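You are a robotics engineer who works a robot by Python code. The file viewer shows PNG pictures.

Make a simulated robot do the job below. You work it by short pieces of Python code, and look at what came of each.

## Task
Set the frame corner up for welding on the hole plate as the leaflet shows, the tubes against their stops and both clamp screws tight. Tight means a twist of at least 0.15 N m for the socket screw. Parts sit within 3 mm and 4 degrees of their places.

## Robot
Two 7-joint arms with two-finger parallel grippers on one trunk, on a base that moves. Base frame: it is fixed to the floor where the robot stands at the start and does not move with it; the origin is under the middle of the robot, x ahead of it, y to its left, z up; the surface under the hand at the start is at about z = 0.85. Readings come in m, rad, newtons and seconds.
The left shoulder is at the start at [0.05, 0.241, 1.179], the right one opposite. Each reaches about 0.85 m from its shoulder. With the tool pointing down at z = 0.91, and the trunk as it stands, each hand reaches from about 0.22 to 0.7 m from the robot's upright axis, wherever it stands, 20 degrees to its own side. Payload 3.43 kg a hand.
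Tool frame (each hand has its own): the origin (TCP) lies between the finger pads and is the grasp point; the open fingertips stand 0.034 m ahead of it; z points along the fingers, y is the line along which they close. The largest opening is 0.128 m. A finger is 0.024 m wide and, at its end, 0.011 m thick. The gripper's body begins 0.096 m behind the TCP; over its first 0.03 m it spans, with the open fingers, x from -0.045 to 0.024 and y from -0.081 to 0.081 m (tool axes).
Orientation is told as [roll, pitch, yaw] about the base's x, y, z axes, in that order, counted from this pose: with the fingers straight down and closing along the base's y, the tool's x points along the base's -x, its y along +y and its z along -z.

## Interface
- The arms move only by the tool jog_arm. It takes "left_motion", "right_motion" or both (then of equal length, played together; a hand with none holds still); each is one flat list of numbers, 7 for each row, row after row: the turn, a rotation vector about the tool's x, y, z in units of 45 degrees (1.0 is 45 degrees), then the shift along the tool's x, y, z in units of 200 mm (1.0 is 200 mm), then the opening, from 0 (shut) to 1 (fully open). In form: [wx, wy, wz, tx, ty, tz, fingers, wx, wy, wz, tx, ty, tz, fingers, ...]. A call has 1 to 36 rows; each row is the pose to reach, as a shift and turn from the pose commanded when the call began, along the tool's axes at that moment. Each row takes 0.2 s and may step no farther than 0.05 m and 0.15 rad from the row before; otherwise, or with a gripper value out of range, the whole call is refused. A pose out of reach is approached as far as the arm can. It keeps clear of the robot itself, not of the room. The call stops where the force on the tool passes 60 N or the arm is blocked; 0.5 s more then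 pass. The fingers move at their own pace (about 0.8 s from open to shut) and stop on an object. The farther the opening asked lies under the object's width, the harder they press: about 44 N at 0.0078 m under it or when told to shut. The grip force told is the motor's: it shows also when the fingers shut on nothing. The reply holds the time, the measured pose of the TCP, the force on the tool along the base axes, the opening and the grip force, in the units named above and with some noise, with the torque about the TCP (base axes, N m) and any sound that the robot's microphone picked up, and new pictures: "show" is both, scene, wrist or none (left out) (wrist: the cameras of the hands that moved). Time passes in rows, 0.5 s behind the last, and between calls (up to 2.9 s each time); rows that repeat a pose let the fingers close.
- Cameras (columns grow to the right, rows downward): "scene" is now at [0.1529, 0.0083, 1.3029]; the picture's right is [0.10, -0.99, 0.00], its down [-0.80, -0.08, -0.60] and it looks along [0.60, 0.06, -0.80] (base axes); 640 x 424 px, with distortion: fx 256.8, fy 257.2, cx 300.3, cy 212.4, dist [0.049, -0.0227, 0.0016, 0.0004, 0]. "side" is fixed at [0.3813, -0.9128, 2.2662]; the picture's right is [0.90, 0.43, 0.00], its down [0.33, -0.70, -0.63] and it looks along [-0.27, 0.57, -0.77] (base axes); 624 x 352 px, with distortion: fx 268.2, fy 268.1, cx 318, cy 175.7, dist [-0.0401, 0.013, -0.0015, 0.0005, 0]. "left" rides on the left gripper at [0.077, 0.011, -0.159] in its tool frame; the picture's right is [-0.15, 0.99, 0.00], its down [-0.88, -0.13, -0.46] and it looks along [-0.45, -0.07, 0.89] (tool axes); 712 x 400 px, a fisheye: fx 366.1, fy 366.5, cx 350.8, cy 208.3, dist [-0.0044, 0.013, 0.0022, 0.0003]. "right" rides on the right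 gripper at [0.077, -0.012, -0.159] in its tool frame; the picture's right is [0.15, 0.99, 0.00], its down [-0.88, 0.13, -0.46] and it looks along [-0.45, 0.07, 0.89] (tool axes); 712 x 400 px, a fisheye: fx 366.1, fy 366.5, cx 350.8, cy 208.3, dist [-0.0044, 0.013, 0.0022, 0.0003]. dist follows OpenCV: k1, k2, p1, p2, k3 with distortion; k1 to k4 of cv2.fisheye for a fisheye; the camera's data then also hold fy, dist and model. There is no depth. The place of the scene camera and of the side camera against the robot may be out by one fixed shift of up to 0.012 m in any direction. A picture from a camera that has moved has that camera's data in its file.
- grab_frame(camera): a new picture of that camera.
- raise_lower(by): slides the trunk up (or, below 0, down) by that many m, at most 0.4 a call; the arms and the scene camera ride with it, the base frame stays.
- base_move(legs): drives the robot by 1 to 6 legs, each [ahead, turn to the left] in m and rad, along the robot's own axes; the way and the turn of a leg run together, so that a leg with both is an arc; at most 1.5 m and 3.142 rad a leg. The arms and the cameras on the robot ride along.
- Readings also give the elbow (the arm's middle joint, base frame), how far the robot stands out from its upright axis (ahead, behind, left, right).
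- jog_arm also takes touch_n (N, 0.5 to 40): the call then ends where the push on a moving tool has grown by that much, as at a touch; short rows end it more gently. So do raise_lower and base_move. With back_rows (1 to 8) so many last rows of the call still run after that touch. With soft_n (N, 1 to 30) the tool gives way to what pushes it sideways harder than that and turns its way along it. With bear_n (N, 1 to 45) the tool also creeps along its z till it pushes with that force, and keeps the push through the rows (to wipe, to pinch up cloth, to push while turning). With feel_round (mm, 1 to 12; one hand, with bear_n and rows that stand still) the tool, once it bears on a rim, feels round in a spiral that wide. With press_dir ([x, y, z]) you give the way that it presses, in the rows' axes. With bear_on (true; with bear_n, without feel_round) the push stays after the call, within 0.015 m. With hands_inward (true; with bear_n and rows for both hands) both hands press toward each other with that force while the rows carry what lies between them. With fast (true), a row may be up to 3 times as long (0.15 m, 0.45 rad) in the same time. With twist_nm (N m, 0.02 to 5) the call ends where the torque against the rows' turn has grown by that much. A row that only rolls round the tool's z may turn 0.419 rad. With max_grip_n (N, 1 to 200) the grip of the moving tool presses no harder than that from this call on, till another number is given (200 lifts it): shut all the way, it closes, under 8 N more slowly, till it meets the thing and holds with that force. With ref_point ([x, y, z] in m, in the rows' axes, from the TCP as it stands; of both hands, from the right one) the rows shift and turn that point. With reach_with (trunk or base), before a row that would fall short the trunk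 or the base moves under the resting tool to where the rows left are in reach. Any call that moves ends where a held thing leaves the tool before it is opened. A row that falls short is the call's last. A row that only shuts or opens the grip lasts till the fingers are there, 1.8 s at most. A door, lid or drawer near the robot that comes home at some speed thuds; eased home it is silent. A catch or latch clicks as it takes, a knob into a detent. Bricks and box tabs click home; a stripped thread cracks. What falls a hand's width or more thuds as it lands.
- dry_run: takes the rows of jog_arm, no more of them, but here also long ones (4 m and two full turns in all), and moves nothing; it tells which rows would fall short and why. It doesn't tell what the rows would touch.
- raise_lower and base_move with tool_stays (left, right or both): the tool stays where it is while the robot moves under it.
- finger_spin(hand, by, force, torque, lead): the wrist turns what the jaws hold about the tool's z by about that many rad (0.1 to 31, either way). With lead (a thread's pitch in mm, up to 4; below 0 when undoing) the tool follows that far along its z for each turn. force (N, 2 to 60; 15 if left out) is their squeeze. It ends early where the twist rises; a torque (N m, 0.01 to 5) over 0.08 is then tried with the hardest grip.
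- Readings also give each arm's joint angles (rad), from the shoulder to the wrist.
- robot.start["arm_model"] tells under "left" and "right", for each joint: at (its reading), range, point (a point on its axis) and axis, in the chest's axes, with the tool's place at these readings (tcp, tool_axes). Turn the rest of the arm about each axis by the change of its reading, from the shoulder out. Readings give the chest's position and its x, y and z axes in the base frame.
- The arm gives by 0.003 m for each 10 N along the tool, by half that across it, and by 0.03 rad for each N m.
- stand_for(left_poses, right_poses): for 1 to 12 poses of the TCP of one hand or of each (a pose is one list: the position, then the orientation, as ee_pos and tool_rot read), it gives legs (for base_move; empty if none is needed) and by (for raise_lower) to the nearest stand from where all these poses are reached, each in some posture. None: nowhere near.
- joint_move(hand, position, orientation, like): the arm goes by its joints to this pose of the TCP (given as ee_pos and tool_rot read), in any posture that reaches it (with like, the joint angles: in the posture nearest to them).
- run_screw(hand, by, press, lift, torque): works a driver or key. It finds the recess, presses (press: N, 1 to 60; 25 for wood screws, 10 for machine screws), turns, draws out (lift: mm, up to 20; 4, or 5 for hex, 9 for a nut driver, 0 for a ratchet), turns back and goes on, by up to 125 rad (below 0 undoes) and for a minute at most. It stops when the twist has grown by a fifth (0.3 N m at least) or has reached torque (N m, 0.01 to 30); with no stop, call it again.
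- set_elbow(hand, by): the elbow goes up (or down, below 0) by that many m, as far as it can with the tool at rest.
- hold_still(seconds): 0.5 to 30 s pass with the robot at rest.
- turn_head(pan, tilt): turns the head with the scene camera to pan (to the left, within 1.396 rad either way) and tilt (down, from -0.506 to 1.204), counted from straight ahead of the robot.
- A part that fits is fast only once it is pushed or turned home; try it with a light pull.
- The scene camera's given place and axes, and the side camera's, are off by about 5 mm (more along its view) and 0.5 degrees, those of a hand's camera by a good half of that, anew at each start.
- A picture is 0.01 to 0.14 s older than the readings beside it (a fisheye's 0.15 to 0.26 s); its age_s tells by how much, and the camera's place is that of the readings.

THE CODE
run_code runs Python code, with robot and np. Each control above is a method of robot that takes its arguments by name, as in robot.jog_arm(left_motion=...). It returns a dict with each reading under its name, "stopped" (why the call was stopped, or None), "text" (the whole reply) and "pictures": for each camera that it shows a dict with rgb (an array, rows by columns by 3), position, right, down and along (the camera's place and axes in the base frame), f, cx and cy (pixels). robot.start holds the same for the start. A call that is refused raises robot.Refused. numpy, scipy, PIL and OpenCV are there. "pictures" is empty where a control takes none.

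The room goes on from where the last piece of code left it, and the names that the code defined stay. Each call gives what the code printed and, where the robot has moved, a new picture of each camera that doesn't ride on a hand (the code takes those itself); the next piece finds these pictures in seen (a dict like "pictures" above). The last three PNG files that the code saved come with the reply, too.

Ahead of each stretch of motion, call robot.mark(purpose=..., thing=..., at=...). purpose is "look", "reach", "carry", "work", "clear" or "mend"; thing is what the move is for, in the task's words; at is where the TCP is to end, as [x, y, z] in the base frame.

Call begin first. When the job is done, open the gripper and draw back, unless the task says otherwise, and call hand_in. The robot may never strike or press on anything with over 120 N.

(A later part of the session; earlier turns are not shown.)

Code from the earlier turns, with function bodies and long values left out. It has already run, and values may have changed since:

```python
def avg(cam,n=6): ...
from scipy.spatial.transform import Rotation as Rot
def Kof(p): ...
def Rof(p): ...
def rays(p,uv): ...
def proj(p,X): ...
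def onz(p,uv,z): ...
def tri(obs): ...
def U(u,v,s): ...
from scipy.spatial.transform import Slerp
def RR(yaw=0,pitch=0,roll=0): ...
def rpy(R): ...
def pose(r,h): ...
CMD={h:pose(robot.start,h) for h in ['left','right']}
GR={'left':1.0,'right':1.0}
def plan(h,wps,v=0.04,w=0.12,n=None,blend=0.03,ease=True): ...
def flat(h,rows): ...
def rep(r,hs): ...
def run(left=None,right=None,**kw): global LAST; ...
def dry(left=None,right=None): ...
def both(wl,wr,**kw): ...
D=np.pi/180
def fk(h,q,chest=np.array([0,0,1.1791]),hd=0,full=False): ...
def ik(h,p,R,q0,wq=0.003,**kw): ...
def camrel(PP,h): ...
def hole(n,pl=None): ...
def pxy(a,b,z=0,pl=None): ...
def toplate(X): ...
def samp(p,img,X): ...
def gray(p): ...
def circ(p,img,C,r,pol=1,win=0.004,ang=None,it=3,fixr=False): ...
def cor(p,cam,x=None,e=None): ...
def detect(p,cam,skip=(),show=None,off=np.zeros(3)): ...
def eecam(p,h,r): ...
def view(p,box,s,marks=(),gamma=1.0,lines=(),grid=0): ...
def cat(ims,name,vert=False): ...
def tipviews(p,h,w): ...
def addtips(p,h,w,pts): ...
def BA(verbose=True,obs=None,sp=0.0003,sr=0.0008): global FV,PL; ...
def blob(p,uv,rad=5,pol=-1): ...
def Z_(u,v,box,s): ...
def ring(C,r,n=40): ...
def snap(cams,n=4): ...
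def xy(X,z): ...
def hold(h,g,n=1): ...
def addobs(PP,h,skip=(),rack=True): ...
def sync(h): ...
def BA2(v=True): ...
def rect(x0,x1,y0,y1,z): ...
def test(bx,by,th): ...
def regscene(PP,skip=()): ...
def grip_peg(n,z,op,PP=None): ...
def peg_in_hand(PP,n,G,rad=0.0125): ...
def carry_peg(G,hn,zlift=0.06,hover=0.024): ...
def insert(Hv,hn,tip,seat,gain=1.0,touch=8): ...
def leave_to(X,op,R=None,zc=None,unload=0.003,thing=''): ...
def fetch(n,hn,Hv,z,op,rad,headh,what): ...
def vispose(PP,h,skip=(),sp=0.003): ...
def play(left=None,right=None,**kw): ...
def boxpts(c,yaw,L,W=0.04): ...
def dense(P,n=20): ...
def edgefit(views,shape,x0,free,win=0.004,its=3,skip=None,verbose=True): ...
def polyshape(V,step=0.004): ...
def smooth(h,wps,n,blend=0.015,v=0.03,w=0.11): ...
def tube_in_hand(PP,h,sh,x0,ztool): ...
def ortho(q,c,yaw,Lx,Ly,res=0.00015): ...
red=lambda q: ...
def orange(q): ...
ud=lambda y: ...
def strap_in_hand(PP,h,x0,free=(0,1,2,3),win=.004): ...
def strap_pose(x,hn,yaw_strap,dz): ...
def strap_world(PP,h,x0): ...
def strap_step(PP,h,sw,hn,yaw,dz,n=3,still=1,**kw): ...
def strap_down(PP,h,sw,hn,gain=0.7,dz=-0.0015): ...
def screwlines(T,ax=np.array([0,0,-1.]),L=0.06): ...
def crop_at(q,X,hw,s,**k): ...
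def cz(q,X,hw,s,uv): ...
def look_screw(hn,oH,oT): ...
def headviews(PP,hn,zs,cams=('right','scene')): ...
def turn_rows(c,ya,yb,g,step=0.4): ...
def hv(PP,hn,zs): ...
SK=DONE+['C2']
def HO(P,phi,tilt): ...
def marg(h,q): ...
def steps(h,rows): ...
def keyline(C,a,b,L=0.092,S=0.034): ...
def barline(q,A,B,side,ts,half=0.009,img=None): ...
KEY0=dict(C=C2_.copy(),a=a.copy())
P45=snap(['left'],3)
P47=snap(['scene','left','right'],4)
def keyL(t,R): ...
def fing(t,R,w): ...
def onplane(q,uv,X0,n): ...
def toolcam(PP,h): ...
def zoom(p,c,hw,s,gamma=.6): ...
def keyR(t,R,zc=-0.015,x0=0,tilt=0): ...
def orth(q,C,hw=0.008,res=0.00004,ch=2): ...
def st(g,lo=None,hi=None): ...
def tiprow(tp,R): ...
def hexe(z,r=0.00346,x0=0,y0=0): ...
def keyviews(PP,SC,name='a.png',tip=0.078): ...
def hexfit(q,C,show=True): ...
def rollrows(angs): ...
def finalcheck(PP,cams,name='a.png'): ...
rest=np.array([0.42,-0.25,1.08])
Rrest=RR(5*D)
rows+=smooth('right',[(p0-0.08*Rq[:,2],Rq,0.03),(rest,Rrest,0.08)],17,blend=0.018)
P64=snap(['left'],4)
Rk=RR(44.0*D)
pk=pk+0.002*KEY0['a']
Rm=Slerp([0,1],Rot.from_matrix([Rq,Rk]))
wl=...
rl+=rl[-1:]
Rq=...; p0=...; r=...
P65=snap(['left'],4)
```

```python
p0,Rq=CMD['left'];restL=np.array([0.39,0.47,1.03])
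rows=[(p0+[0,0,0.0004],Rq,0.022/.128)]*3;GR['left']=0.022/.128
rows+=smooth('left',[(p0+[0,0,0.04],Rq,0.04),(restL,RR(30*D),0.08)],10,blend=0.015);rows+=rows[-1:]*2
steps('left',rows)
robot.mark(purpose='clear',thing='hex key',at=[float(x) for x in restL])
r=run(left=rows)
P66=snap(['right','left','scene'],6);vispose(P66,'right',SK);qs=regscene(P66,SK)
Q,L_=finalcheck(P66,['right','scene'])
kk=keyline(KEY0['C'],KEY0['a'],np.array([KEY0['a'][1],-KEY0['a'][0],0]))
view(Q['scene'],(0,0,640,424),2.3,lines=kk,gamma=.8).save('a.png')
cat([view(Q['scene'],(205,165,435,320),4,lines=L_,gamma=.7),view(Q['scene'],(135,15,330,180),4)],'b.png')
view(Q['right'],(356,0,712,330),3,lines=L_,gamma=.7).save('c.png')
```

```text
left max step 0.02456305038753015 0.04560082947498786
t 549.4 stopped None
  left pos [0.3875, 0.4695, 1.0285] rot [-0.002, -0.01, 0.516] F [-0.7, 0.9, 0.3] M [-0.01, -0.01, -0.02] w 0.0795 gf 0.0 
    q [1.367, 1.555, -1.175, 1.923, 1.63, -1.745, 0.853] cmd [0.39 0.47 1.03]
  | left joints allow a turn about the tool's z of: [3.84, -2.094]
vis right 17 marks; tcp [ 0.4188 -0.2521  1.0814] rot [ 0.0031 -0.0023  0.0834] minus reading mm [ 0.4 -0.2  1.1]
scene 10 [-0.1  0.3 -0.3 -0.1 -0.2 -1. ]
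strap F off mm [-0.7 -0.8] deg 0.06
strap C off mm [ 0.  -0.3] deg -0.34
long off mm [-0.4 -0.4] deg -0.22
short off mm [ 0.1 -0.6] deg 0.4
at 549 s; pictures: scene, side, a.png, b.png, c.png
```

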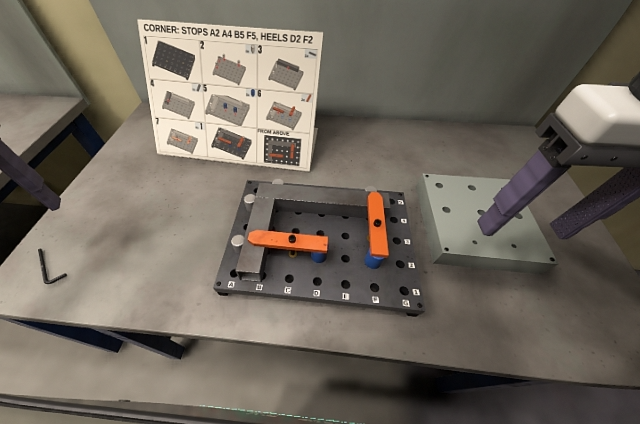

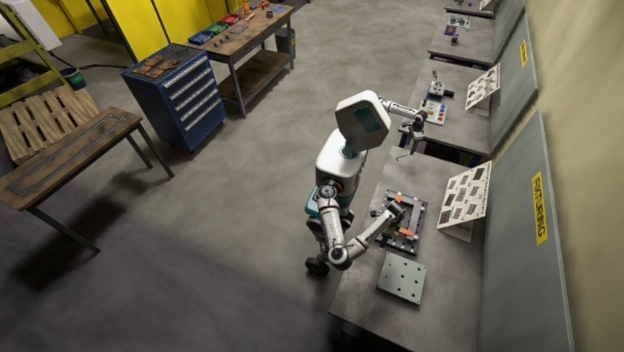

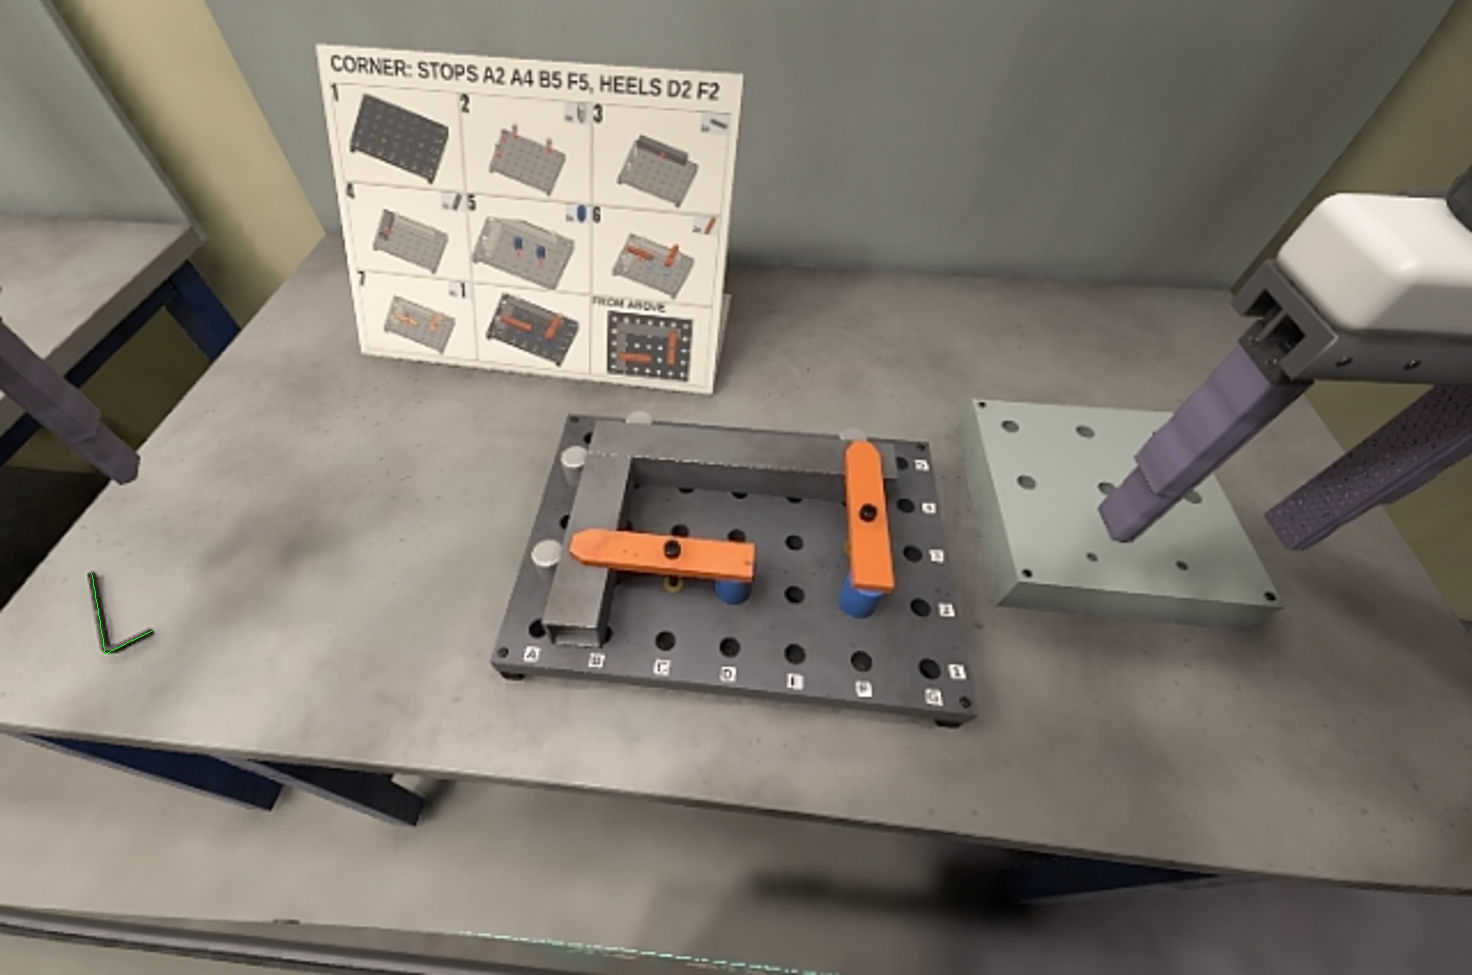

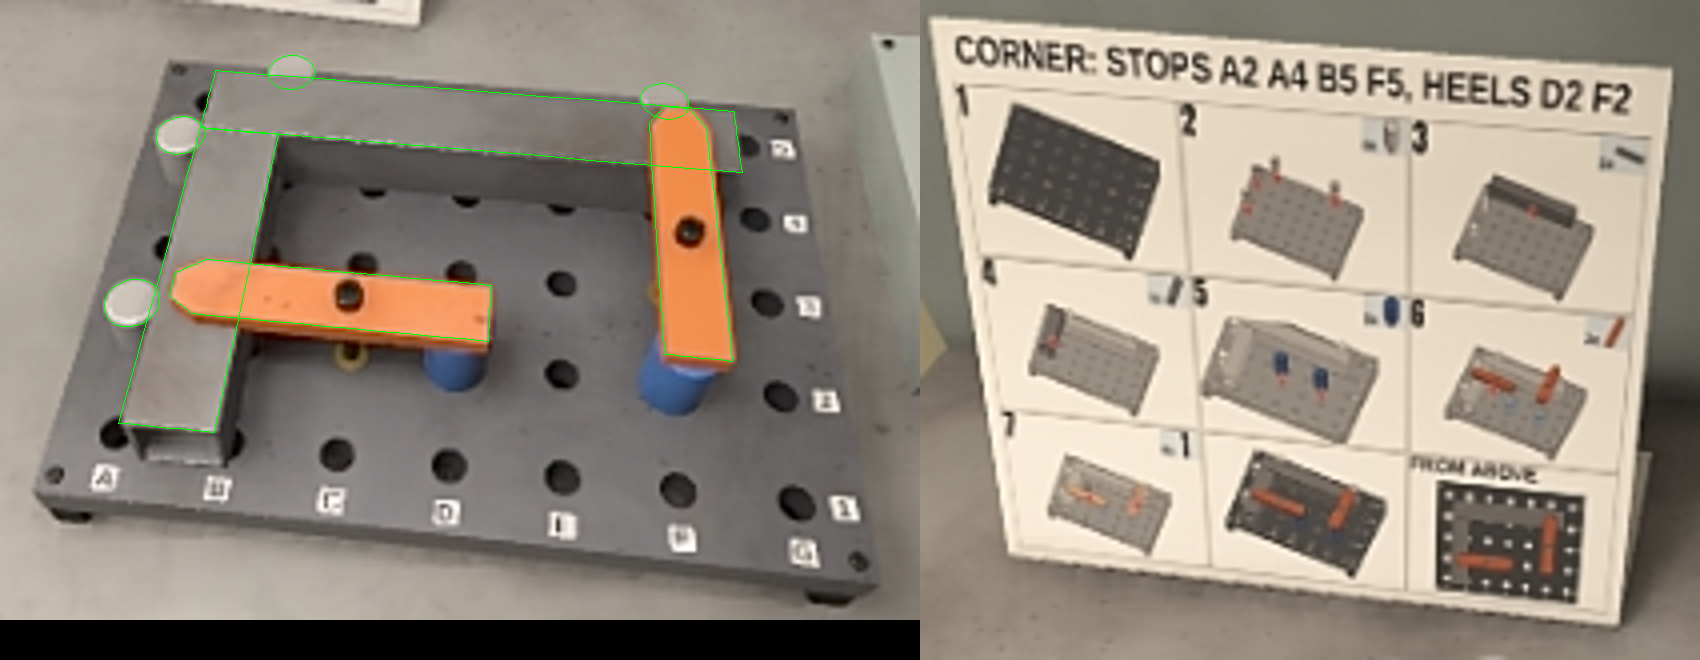

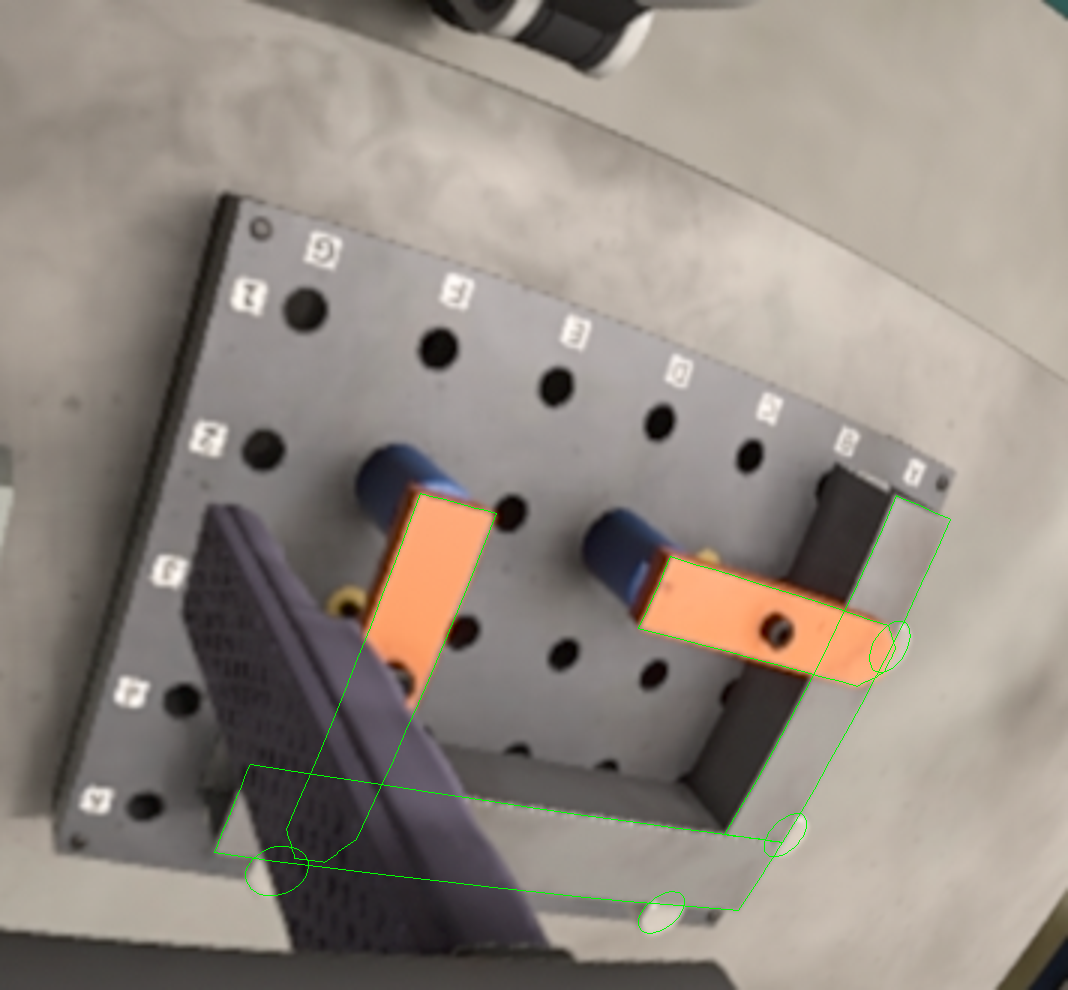

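Request:
hand_in()

```text
Handed in.
```

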